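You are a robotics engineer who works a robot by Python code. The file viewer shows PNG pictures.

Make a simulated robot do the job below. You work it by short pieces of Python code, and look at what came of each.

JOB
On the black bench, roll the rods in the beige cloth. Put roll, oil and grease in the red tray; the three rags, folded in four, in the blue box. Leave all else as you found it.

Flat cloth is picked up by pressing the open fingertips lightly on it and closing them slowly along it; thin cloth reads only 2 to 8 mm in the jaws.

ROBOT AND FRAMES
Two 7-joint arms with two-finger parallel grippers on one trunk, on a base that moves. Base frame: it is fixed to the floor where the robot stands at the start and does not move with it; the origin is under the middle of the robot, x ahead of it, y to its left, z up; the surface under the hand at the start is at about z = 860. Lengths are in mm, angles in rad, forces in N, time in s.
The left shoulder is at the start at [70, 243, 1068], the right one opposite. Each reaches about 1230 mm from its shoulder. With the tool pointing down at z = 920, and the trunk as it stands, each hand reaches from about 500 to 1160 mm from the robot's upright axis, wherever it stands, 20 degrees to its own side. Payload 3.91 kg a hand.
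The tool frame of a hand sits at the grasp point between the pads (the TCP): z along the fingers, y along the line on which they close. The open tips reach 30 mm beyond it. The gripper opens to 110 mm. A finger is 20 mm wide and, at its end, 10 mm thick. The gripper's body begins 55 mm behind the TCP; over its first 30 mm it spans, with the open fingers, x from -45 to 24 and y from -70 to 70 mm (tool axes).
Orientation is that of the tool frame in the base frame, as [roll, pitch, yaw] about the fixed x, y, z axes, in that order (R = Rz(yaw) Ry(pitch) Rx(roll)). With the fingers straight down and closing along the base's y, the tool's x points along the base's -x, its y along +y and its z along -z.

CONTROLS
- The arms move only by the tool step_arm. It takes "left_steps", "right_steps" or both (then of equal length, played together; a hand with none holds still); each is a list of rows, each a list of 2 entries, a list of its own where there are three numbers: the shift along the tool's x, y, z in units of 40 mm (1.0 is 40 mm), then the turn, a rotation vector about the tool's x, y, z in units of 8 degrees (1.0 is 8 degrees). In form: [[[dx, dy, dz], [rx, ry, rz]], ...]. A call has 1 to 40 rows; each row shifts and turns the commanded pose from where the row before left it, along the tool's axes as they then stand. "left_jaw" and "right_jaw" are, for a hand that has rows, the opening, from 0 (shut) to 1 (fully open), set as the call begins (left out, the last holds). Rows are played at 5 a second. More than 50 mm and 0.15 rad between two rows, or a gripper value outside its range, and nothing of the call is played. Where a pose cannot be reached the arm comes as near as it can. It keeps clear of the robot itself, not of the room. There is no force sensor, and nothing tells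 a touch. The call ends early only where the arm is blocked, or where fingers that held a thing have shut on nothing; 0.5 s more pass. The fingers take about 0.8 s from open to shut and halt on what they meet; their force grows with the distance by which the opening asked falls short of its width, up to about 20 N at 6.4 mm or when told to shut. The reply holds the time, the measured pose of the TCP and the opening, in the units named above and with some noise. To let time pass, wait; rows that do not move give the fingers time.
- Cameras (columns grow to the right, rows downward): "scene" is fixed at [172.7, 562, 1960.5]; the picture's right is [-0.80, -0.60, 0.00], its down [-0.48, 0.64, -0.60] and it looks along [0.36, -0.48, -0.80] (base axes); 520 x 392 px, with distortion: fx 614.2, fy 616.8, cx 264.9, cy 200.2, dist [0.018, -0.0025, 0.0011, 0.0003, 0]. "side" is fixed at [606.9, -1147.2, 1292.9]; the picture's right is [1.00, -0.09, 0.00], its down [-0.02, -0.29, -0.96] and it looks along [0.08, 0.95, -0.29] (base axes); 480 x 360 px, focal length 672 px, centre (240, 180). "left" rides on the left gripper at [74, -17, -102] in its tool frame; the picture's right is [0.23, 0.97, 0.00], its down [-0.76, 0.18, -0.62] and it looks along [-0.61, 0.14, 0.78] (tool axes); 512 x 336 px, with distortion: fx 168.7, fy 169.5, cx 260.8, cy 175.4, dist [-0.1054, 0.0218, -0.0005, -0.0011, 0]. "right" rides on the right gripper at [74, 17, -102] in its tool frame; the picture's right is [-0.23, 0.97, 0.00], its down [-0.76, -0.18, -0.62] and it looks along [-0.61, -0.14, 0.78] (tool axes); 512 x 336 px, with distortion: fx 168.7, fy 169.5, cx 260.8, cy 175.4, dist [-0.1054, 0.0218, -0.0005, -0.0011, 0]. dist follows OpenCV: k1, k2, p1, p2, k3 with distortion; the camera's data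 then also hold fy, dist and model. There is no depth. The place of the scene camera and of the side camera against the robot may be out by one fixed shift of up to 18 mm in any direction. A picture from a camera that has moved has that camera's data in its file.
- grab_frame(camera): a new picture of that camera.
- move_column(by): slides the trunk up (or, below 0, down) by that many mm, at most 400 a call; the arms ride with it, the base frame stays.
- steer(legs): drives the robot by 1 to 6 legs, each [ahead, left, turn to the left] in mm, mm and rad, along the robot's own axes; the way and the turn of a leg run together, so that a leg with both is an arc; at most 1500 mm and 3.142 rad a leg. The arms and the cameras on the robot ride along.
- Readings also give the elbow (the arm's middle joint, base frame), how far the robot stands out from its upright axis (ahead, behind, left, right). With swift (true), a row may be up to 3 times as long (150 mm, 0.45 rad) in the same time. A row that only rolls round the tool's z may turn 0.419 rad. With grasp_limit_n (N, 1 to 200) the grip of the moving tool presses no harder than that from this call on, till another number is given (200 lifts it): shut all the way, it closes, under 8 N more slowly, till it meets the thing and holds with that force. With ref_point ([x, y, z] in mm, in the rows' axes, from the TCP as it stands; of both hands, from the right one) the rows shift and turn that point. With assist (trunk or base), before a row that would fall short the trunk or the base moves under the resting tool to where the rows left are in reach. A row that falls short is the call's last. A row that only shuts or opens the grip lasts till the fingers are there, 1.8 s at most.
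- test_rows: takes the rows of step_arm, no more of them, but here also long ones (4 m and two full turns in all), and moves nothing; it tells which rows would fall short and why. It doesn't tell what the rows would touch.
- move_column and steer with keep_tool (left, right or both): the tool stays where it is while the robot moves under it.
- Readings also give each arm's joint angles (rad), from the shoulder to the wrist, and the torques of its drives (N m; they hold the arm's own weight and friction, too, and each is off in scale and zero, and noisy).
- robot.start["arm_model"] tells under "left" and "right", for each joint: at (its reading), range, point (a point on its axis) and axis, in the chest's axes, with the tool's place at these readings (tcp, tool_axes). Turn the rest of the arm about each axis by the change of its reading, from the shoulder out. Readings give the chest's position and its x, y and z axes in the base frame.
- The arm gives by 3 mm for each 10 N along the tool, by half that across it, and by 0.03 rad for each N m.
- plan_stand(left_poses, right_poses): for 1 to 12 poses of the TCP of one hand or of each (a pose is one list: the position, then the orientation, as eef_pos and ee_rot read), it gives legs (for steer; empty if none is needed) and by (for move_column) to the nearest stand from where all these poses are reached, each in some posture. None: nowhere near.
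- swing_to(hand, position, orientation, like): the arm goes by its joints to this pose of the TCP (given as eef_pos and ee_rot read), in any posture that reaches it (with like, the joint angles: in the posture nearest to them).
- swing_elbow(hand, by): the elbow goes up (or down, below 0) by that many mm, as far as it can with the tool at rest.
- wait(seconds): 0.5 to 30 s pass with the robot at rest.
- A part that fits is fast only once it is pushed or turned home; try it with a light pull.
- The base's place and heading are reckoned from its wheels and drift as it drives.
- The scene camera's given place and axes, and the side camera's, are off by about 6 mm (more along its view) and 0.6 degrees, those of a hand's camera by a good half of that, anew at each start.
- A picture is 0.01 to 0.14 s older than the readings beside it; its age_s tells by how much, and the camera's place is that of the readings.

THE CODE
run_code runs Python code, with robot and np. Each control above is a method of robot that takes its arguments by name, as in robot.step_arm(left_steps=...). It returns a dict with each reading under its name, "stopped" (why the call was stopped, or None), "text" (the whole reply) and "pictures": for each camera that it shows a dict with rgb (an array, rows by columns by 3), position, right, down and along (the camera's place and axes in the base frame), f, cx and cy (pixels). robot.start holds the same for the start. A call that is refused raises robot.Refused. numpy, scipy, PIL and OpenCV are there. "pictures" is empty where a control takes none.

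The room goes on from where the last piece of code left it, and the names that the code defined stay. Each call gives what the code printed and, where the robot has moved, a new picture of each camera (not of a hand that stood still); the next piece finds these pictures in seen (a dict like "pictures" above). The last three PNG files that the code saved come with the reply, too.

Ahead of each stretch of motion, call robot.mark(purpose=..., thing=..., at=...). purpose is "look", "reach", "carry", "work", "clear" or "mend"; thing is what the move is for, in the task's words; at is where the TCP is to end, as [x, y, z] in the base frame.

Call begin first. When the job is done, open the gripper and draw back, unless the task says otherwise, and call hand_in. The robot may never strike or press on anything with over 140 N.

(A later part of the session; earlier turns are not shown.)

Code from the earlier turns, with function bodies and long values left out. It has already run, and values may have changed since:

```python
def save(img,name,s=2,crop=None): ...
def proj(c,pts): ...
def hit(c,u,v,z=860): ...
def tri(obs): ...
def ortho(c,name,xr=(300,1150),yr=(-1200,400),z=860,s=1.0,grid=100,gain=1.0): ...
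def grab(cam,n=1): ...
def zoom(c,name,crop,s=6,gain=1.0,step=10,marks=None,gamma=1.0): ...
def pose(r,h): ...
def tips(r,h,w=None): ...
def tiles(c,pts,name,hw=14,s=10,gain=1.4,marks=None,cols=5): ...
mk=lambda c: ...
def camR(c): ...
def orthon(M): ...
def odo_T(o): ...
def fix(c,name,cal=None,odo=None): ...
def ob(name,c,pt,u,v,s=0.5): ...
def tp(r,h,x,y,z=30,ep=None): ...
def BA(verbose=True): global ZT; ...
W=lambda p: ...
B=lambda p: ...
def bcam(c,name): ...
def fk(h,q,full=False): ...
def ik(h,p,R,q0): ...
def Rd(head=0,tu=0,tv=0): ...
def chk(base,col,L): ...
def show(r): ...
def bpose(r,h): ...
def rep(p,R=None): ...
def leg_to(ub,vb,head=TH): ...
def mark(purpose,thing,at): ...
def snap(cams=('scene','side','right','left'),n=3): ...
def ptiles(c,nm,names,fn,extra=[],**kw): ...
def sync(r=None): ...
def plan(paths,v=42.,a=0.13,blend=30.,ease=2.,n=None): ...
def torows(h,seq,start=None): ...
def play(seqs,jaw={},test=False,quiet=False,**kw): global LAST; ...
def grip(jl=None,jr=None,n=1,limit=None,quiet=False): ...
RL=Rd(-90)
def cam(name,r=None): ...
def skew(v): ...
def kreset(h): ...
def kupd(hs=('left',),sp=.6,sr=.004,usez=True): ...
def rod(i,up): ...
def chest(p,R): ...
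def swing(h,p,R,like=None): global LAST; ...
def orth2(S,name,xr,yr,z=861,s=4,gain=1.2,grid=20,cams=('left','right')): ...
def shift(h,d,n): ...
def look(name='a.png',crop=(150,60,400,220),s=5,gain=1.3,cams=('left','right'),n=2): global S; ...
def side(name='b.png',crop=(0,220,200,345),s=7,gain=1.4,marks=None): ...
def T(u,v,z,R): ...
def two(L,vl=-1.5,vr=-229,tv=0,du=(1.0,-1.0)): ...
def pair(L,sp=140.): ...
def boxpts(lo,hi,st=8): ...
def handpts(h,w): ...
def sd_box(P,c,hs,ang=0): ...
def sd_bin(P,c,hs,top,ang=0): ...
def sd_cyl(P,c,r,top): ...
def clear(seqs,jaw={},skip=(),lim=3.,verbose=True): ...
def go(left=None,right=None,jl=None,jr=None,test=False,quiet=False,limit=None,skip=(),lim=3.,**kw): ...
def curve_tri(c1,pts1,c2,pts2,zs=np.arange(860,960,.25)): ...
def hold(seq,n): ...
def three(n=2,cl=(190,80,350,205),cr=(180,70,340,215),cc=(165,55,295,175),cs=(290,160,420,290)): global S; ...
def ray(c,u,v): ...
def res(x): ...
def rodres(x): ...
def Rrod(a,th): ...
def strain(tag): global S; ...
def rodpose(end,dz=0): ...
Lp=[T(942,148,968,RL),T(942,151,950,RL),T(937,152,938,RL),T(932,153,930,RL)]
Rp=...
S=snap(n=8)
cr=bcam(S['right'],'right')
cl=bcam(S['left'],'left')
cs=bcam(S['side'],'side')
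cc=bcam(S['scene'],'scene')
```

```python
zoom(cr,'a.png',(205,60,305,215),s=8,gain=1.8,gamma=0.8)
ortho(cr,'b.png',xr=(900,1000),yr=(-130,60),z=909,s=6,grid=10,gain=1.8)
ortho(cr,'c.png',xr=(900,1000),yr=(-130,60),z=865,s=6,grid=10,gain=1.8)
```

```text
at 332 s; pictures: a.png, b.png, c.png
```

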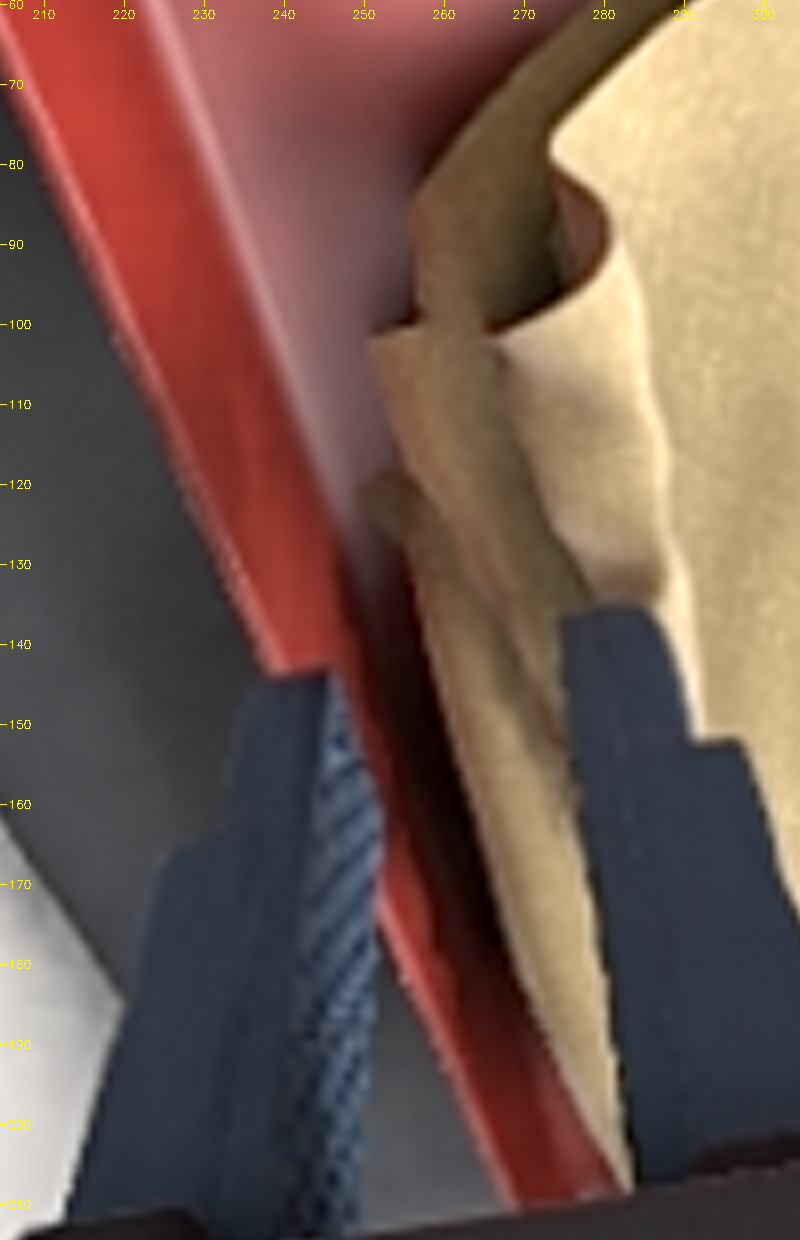

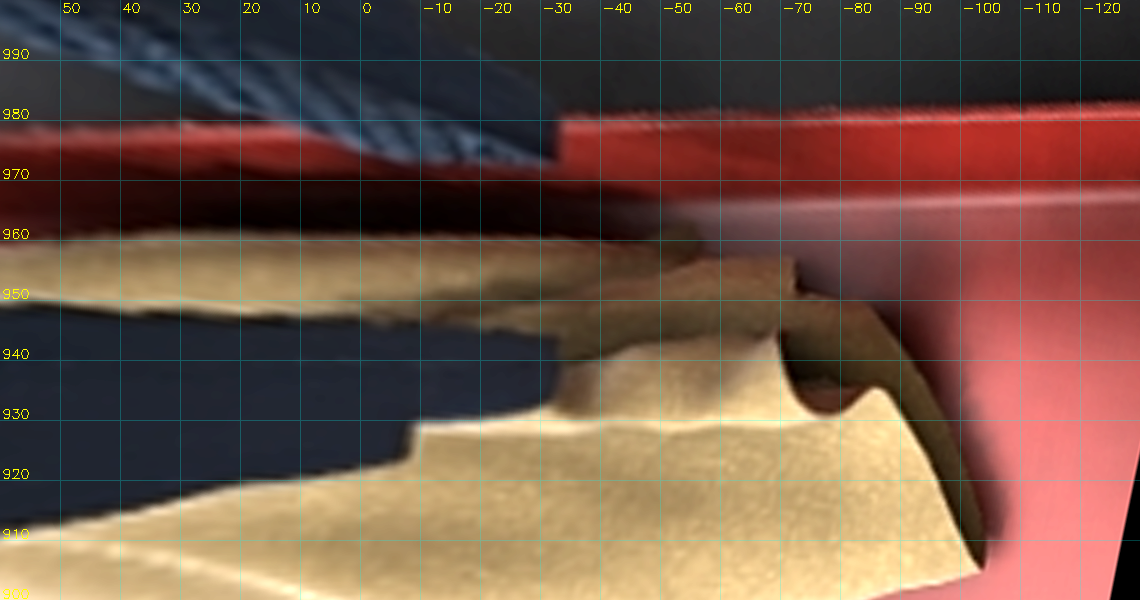

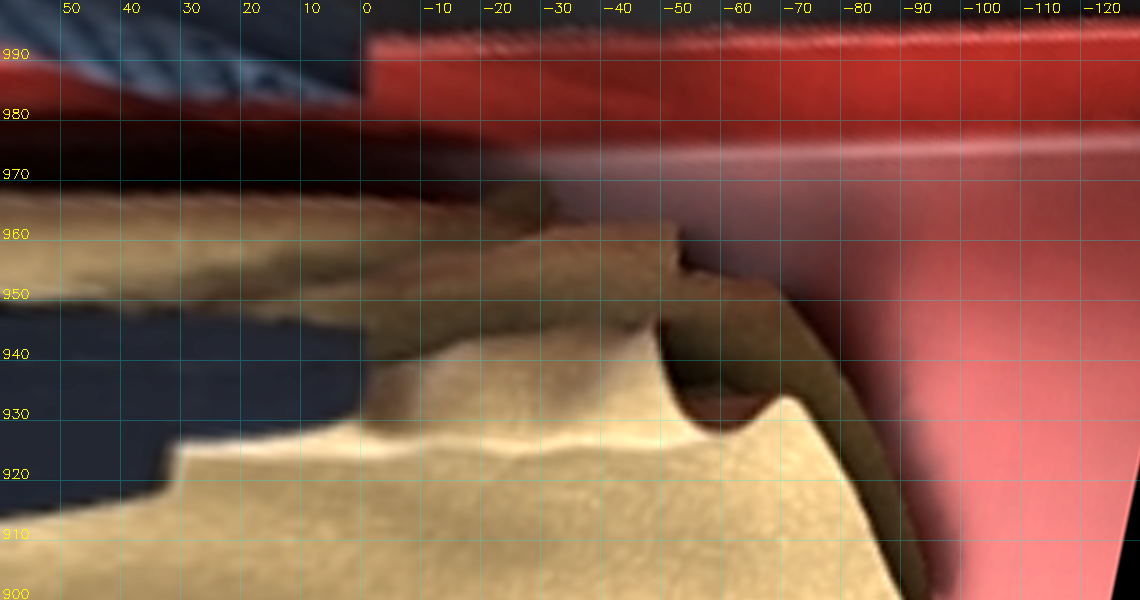

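```python
mark('look','beige cloth',(952,-62,950))
Rl=Rd(128,0,-22)
go(right=[T(952,-50,922,Rl)],v=20,test=True)
go(right=[T(952,-50,922,Rl)],v=20)
S=snap(n=6)
cr=bcam(S['right'],'right'); cs=bcam(S['side'],'side')
print(np.round(cr['position']))
zoom(cr,'a.png',(170,60,330,215),s=7,gain=2.0,gamma=0.75)
ortho(cr,'c.png',xr=(880,1000),yr=(-130,120),z=866,s=5,grid=10,gain=2.4)
```

```text
clearance {('right', 'tray'): (15.5, 7)}
8 rows: every row is in reach
clearance {('right', 'tray'): (15.5, 7)}
t=334.9 right at [951.3 -60.4 949.9] err [-0.7  0.8  0.1] rot [ 0.  -0.  -0.1] w=22.0
[ 984. -158. 1015.]
at 339 s; pictures: scene, right, side, a.png, c.png
```

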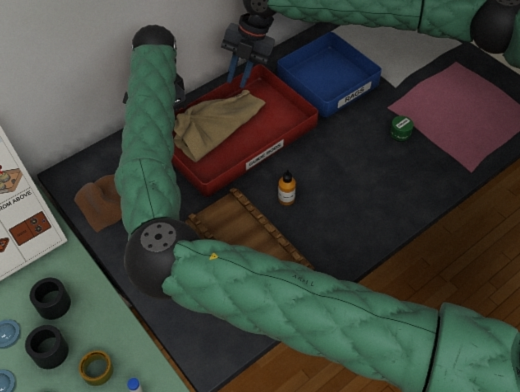

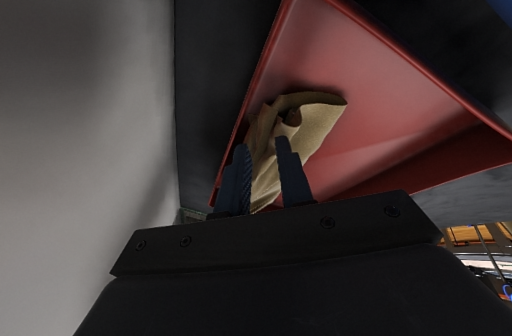

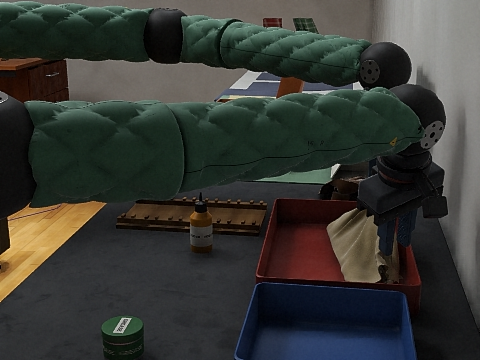

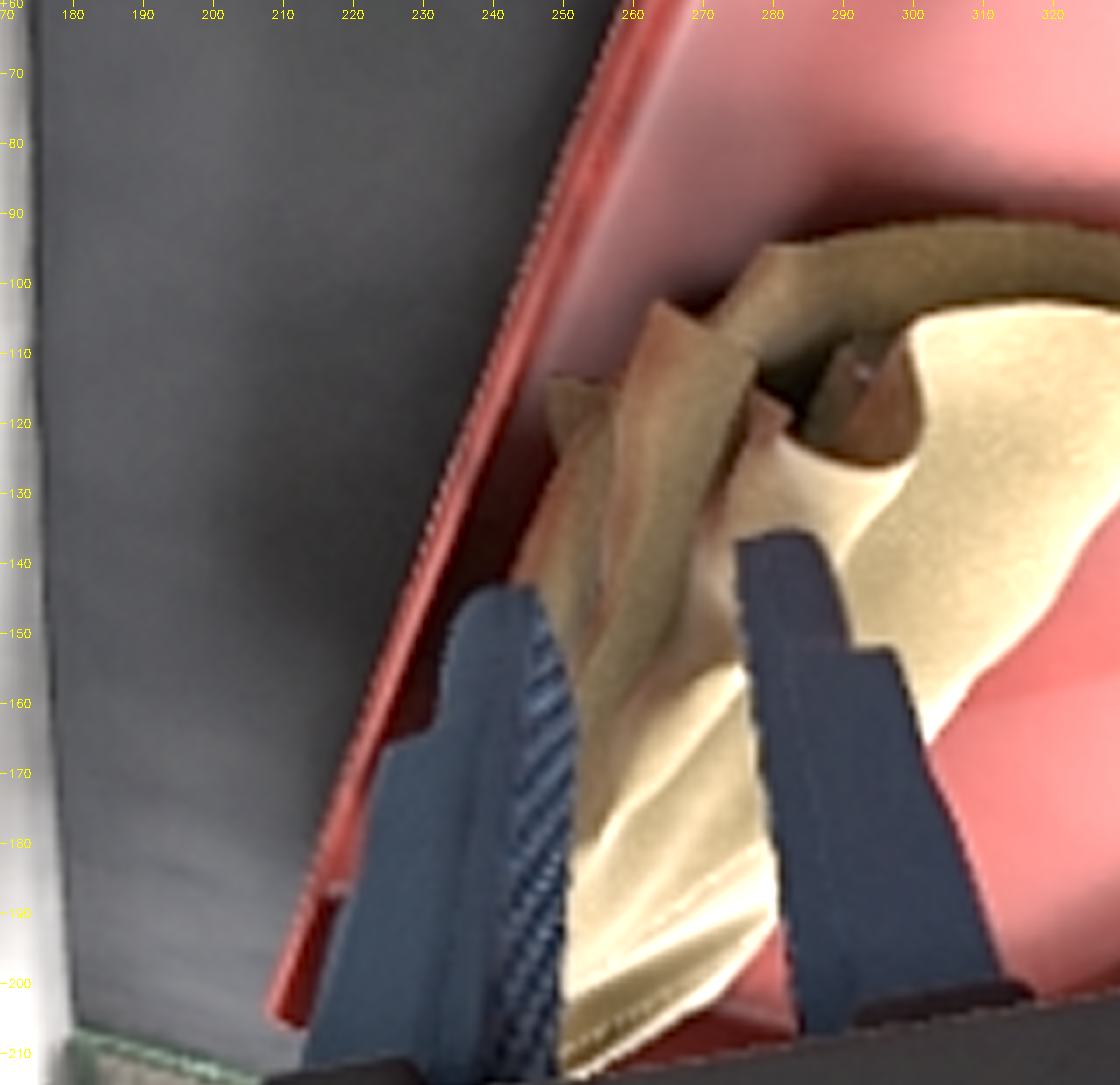

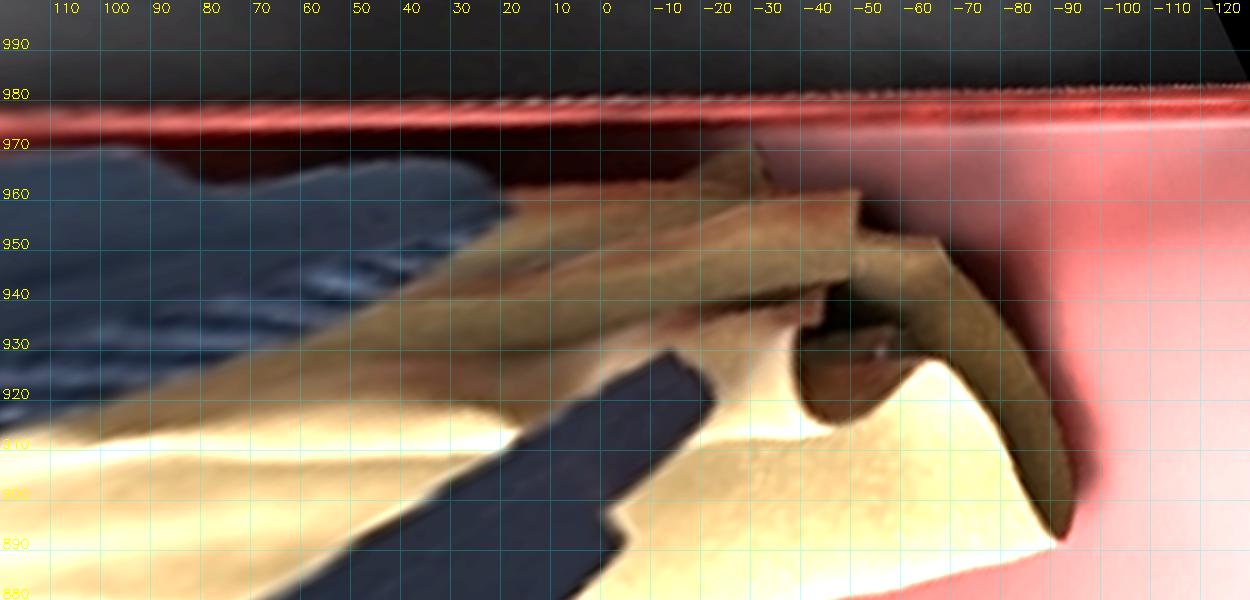

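```python
print('wall foot',hit(cr,175,100,860).round(1),hit(cr,176.5,160,860).round(1))
Rw=Rd(90,-3,0)
mark('reach','beige cloth',(979,-27,894))
go(right=[T(975,-33,925,Rd(98,-3,-4)),T(980.8,-27,914,Rw),T(980.8,-27,880,Rw)],jr=13,v=14,blend=8,skip=('tray',),lim=1)
S=snap(n=4)
cr=bcam(S['right'],'right'); cs=bcam(S['side'],'side')
zoom(cr,'a.png',(220,80,320,190),s=9,gain=2.0,gamma=0.75)
zoom(cs,'b.png',(360,200,470,300),s=9,gain=1.8,gamma=0.75)
```

```text
wall foot [1054.9   -1.2  860. ] [1055.9  140.6  860. ]
clearance {('right', 'wall'): (4.7, 7)}
t=341.2 right at [978.8 -26.8 910.7] err [-0.4  0.2  0.7] rot [ 0.4 -0.1  0. ] w=13.0
at 344 s; pictures: scene, right, side, a.png, b.png
```

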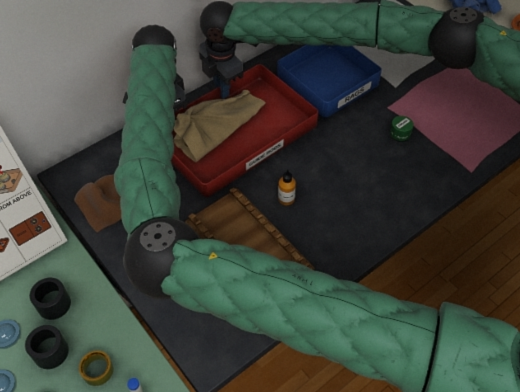

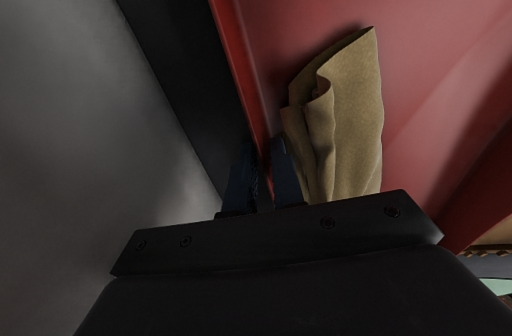

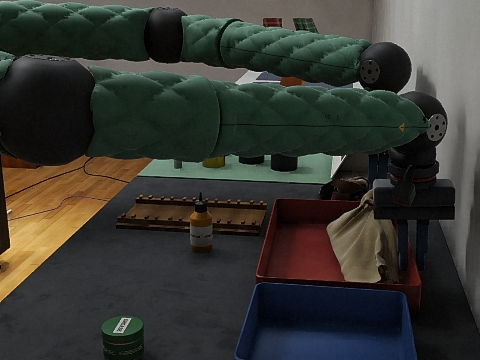

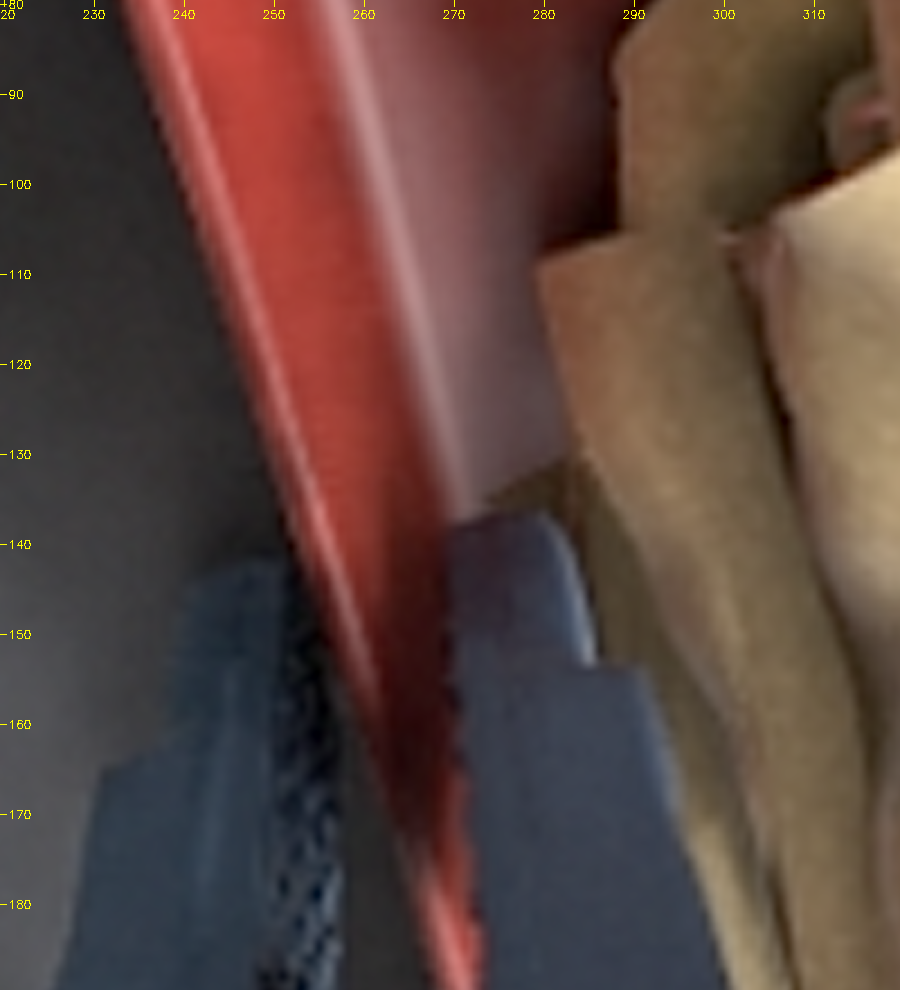

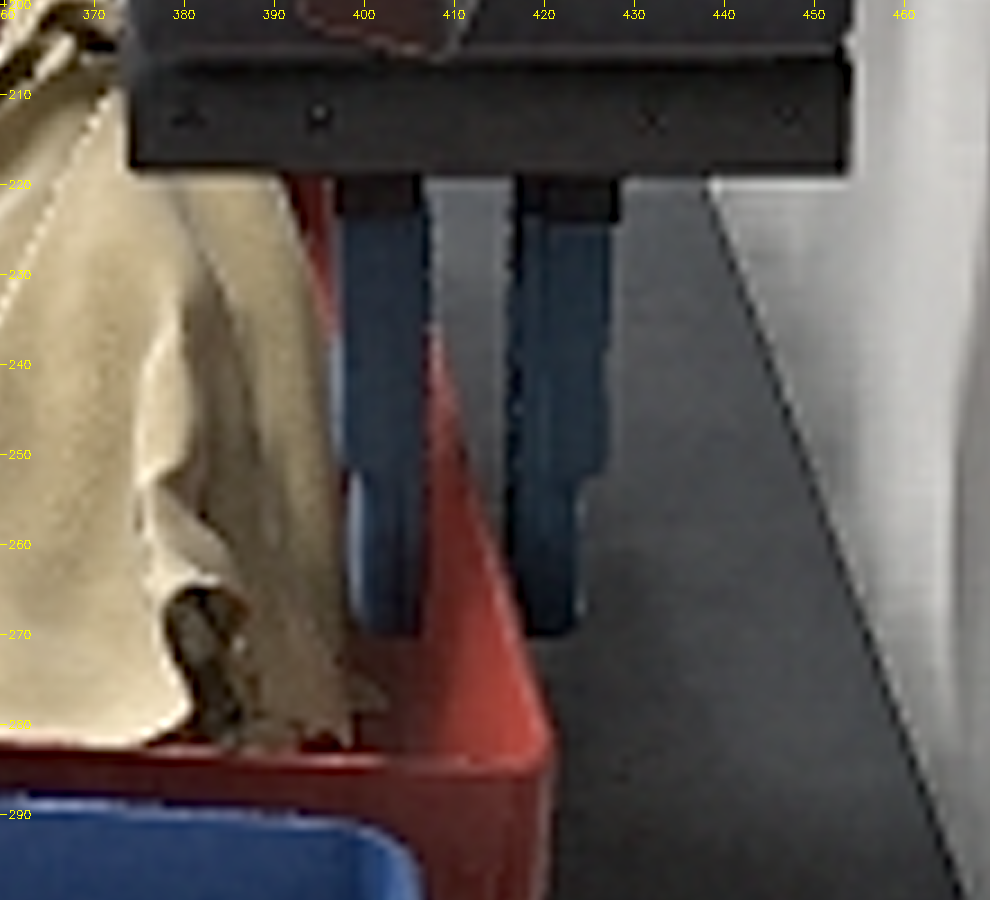

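```python
mark('mend','beige cloth',(979,-88,894))
go(right=[T(980,-27,863.8,Rw)],v=8,skip=('tray',),lim=1)
go(right=[T(981,-86,863.8,Rw)],v=8,skip=('tray',),lim=1)
S=snap(n=3)
cr=bcam(S['right'],'right'); cs=bcam(S['side'],'side'); cc=bcam(S['scene'],'scene')
zoom(cr,'a.png',(220,90,370,220),s=7,gain=2.0,gamma=0.75)
zoom(cs,'b.png',(320,180,450,300),s=8,gain=1.8,gamma=0.75)
zoom(cc,'c.png',(165,55,295,175),s=8,gain=1.4)
```

```text
clearance {('right', 'wall'): (4.8, 0)}
t=345.5 right at [977.5 -26.5 896.2] err [-0.9  0.5  2.4] rot [ 0.4 -0.1  0. ] w=12.8
clearance {('right', 'wall'): (4.5, 9)}
t=348.1 right at [979.3 -85.7 896.2] err [-0.1  0.3  2.4] rot [ 0.5 -0.1 -0.1] w=12.8
at 350 s; pictures: scene, right, side, a.png, b.png, c.png
```

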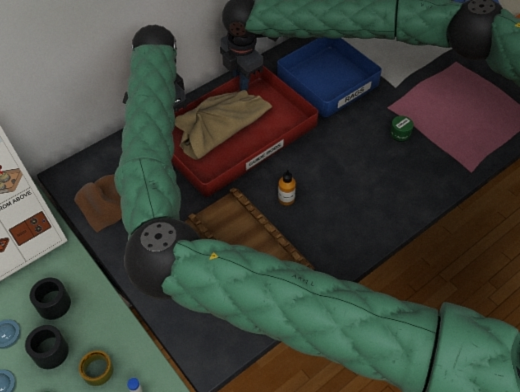

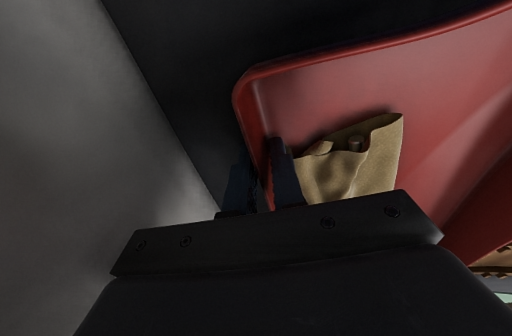

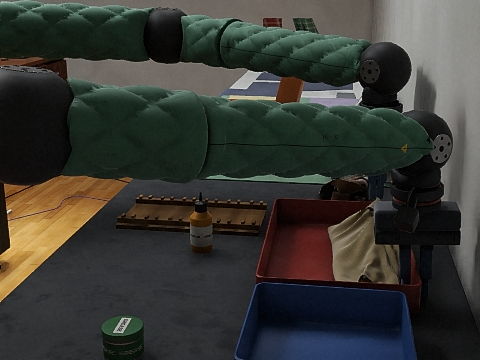

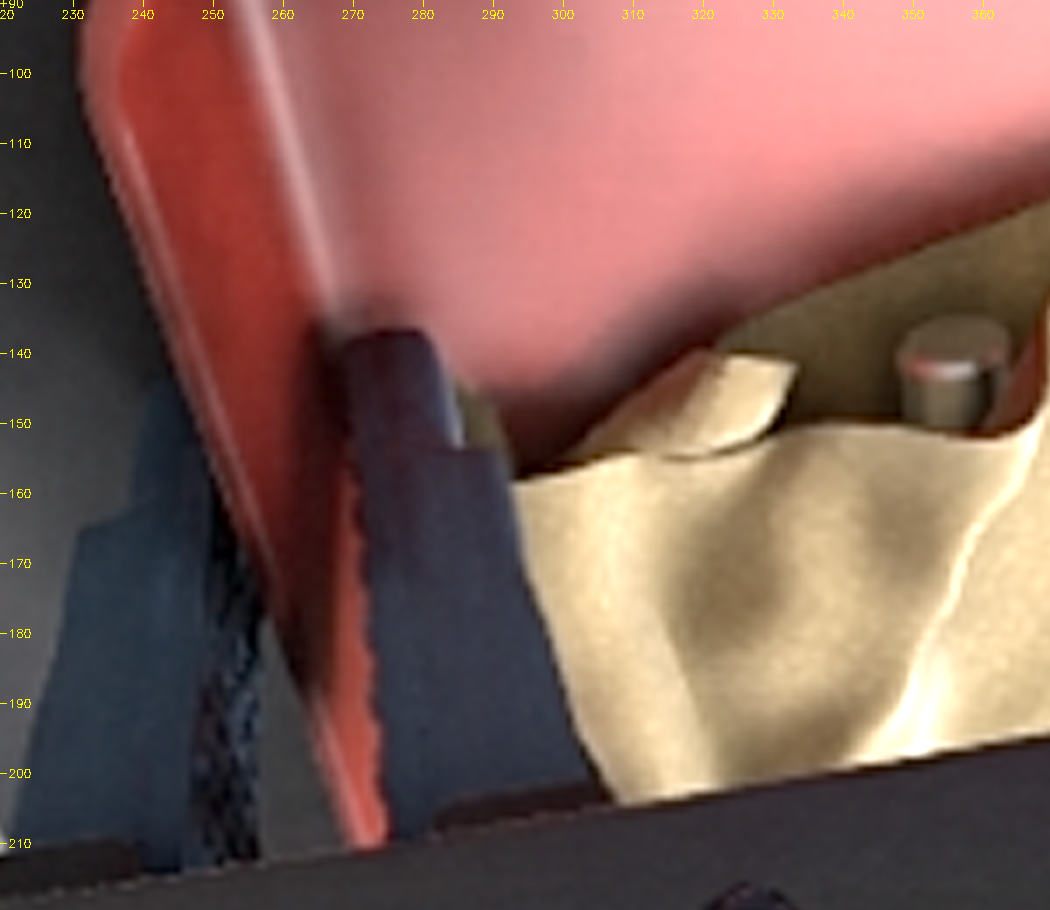

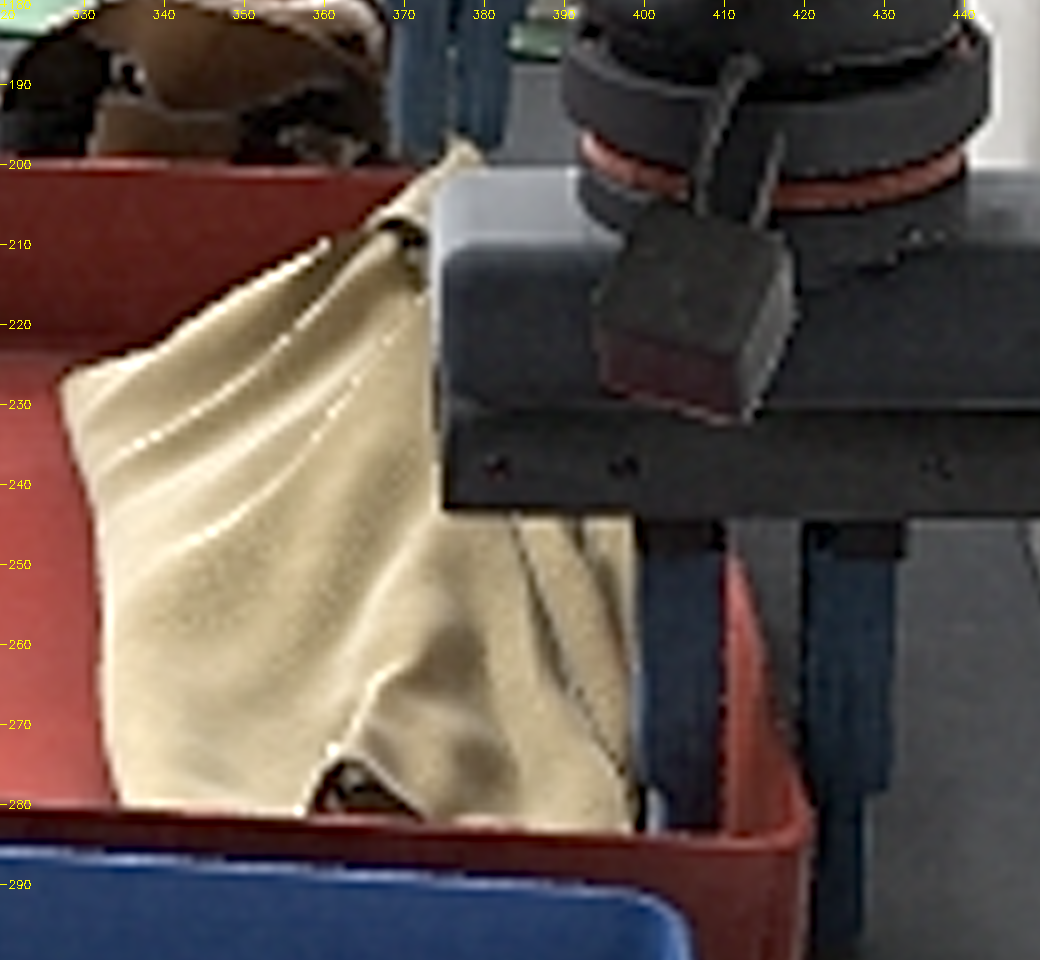

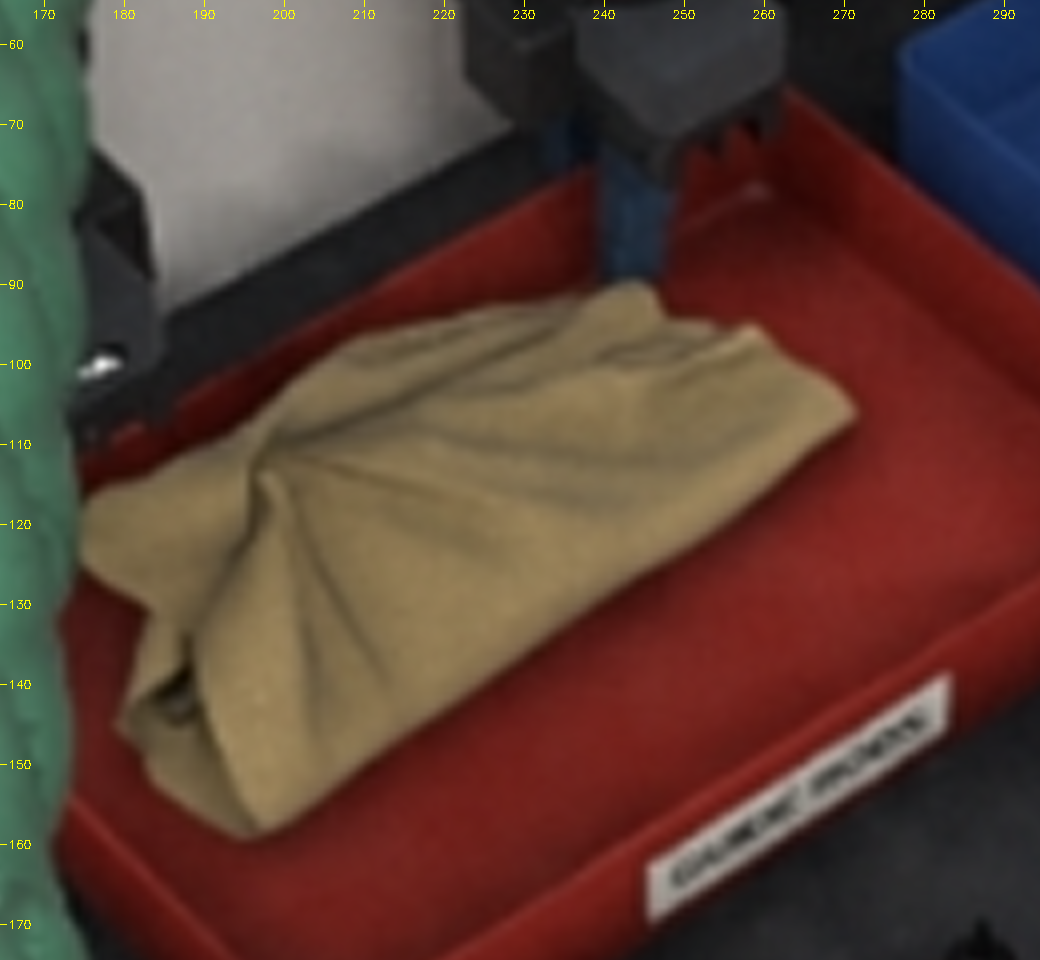

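```python
mark('reach','beige cloth',(958,-98,945))
go(right=[T(981,-86,900,Rw),T(979,-88,918,Rw),T(960,-92,920,Rd(135,0,-8))],v=16,blend=8,skip=('tray',),lim=1)
S=snap(n=5)
cr=bcam(S['right'],'right'); cs=bcam(S['side'],'side'); cc=bcam(S['scene'],'scene'); cl=bcam(S['left'],'left')
zoom(cr,'a.png',(200,70,350,215),s=7,gain=2.0,gamma=0.75)
zoom(cs,'b.png',(320,180,450,300),s=8,gain=1.8,gamma=0.75)
ortho(cr,'c.png',xr=(850,1000),yr=(-150,60),z=866,s=5.5,grid=10,gain=2.2)
```

```text
clearance {('right', 'wall'): (4.5, 0)}
t=354.3 right at [959.7 -96.3 950.9] err [-0.3 -0.2  1.2] rot [ 0.4 -0.  -0.3] w=13.0
at 358 s; pictures: scene, right, side, a.png, b.png, c.png
```

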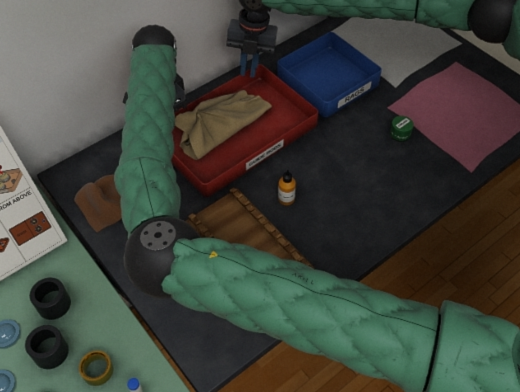

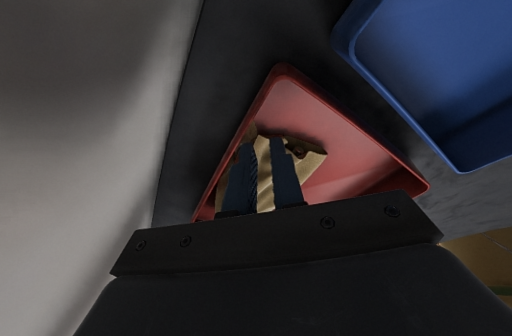

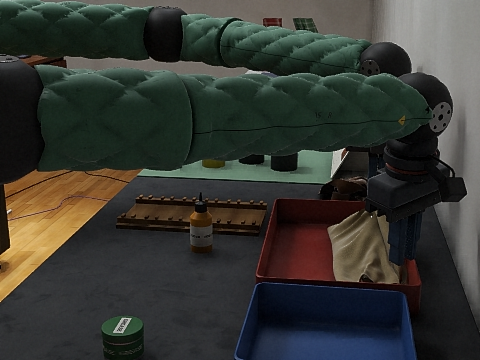

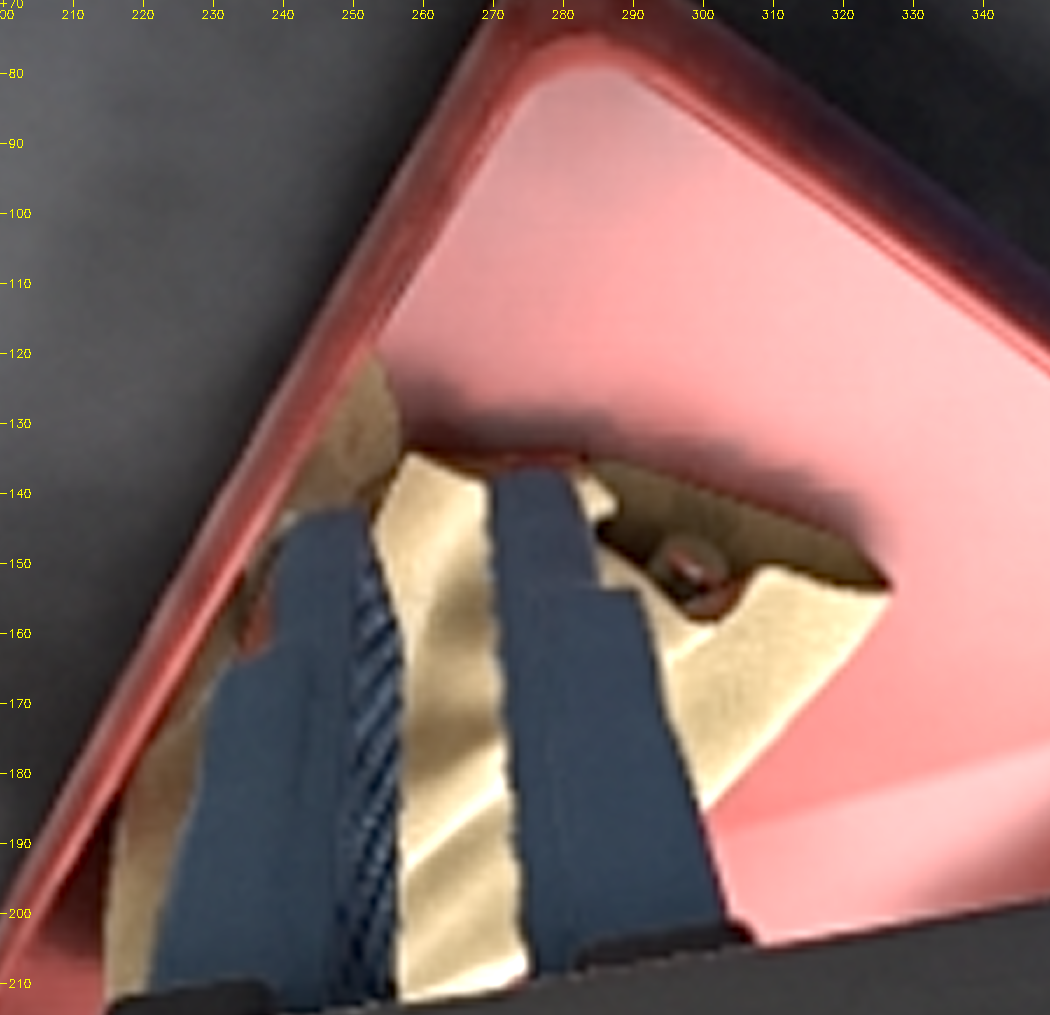

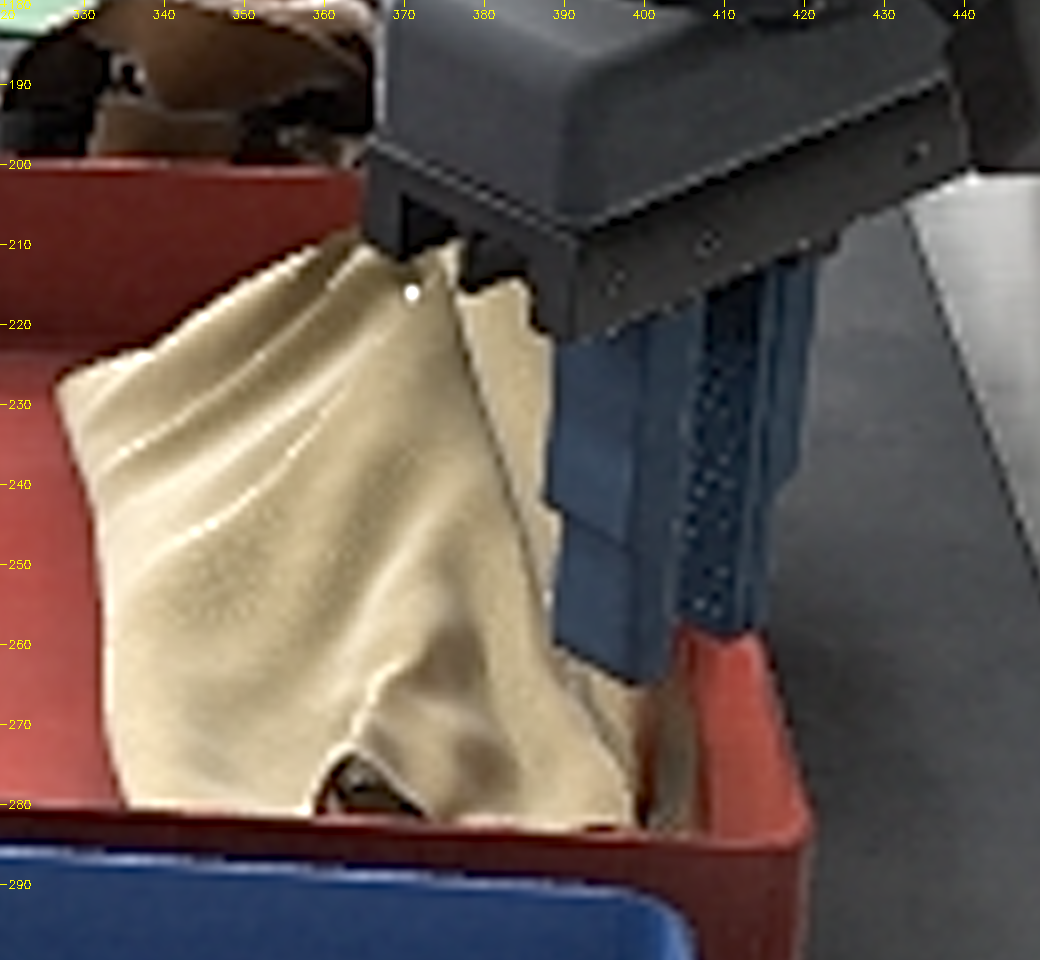

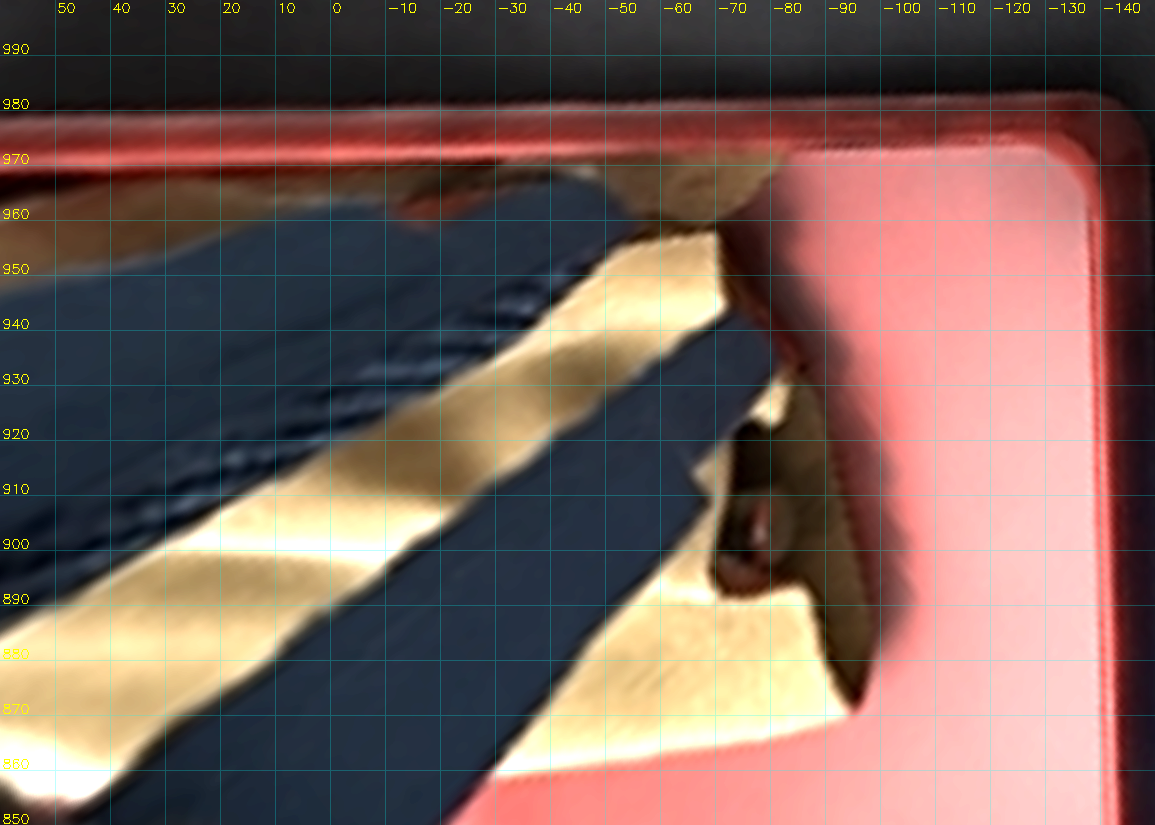

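```python
zoom(cc,'a.png',(215,70,285,120),s=14,gain=1.5)
zoom(cr,'b.png',(228,110,298,170),s=14,gain=1.8,gamma=0.85)
for z in (866,872,878,884):
    p=hit(cr,258,134.5,z); print(z,p.round(1),np.round(proj(cc,p),1),np.round(proj(cs,p),1))
print('B tip',hit(cr,253,119,866).round(1),hit(cr,253,119,872).round(1))
print('knot',tri([(cc,197.5,112),(cs,372,210)]))
```

```text
866 [957.7 -69.8 866. ] [241.2  94.1] [397.2 288. ]
872 [959.1 -73.3 872. ] [241.9  91.4] [398.7 285.4]
878 [960.6 -76.9 878. ] [242.6  88.7] [400.2 282.7]
884 [962.1 -80.4 884. ] [243.3  85.9] [401.7 280. ]
B tip [972.4 -83.8 866. ] [973.3 -86.8 872. ]
knot (array([922.2,  81.8, 929.5]), [0.6888365227633348, 0.6888365227634993])
at 358 s; pictures: a.png, b.png
```

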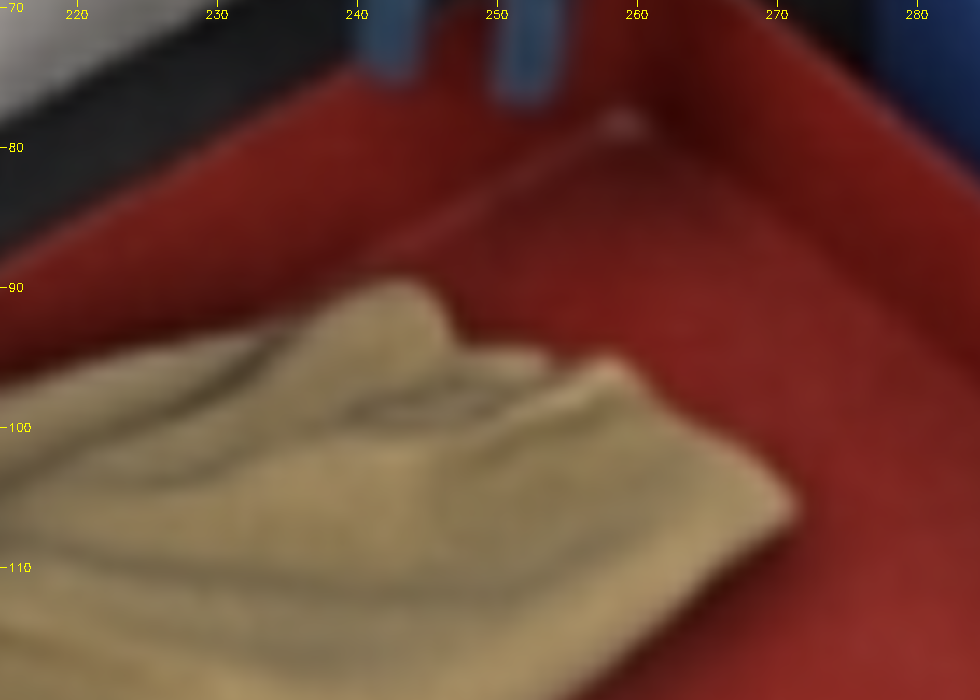

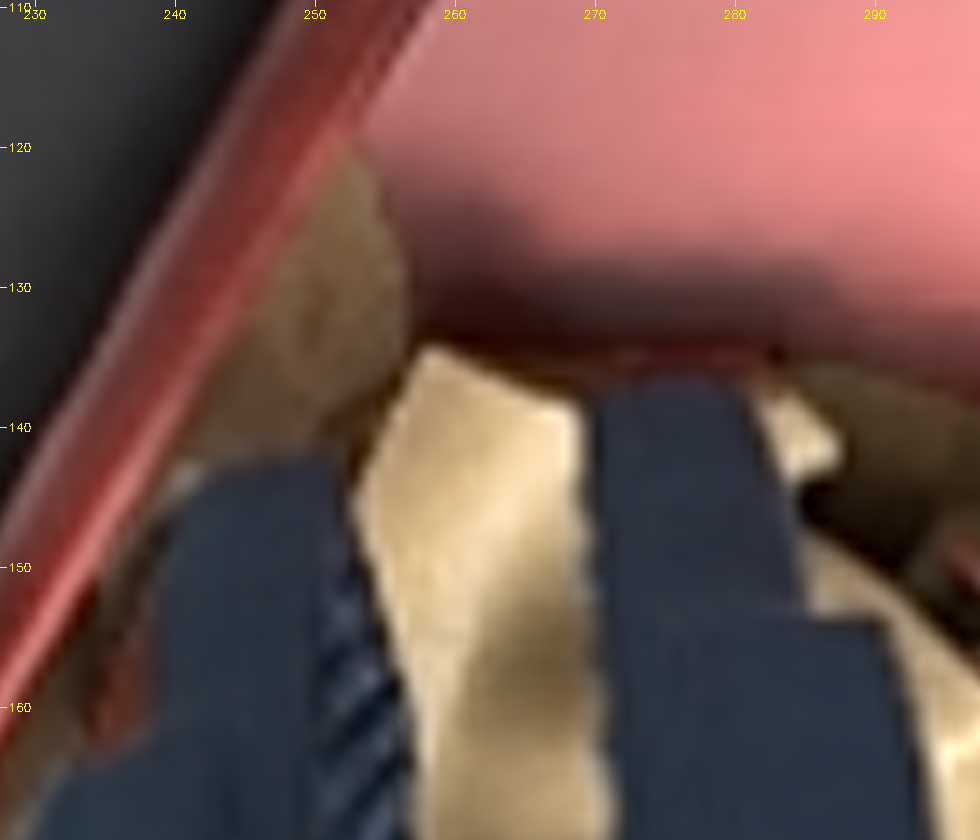

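```python
mark('mend','beige cloth',(970,-68,900))
go(right=[T(978,-72,920,Rd(95,-3,0)),T(981.6,-68,912,Rw),T(981.6,-68,869.5,Rw)],v=14,blend=8,skip=('tray',),lim=1)
sq=hold(shift('right',np.array([-9.,0,0.3]),3),1)
play({'right':sq},jaw={'right':33})
S=snap(n=3)
cr=bcam(S['right'],'right'); cs=bcam(S['side'],'side'); cc=bcam(S['scene'],'scene')
zoom(cr,'a.png',(220,90,370,220),s=7,gain=2.0,gamma=0.75)
zoom(cs,'b.png',(320,180,450,300),s=8,gain=1.8,gamma=0.75)
zoom(cc,'c.png',(165,55,295,175),s=8,gain=1.4)
```

```text
clearance {('right', 'wall'): (3.9, 8)}
t=360.6 right at [979.4 -67.9 900.8] err [-0.6  0.1  1.3] rot [ 0.2 -0.  -0.1] w=13.0
t=361.7 right at [970.8 -67.9 901.4] err [-0.3  0.1  1.6] rot [ 0.2 -0.1 -0.1] w=32.5
at 362 s; pictures: scene, right, side, a.png, b.png, c.png
```

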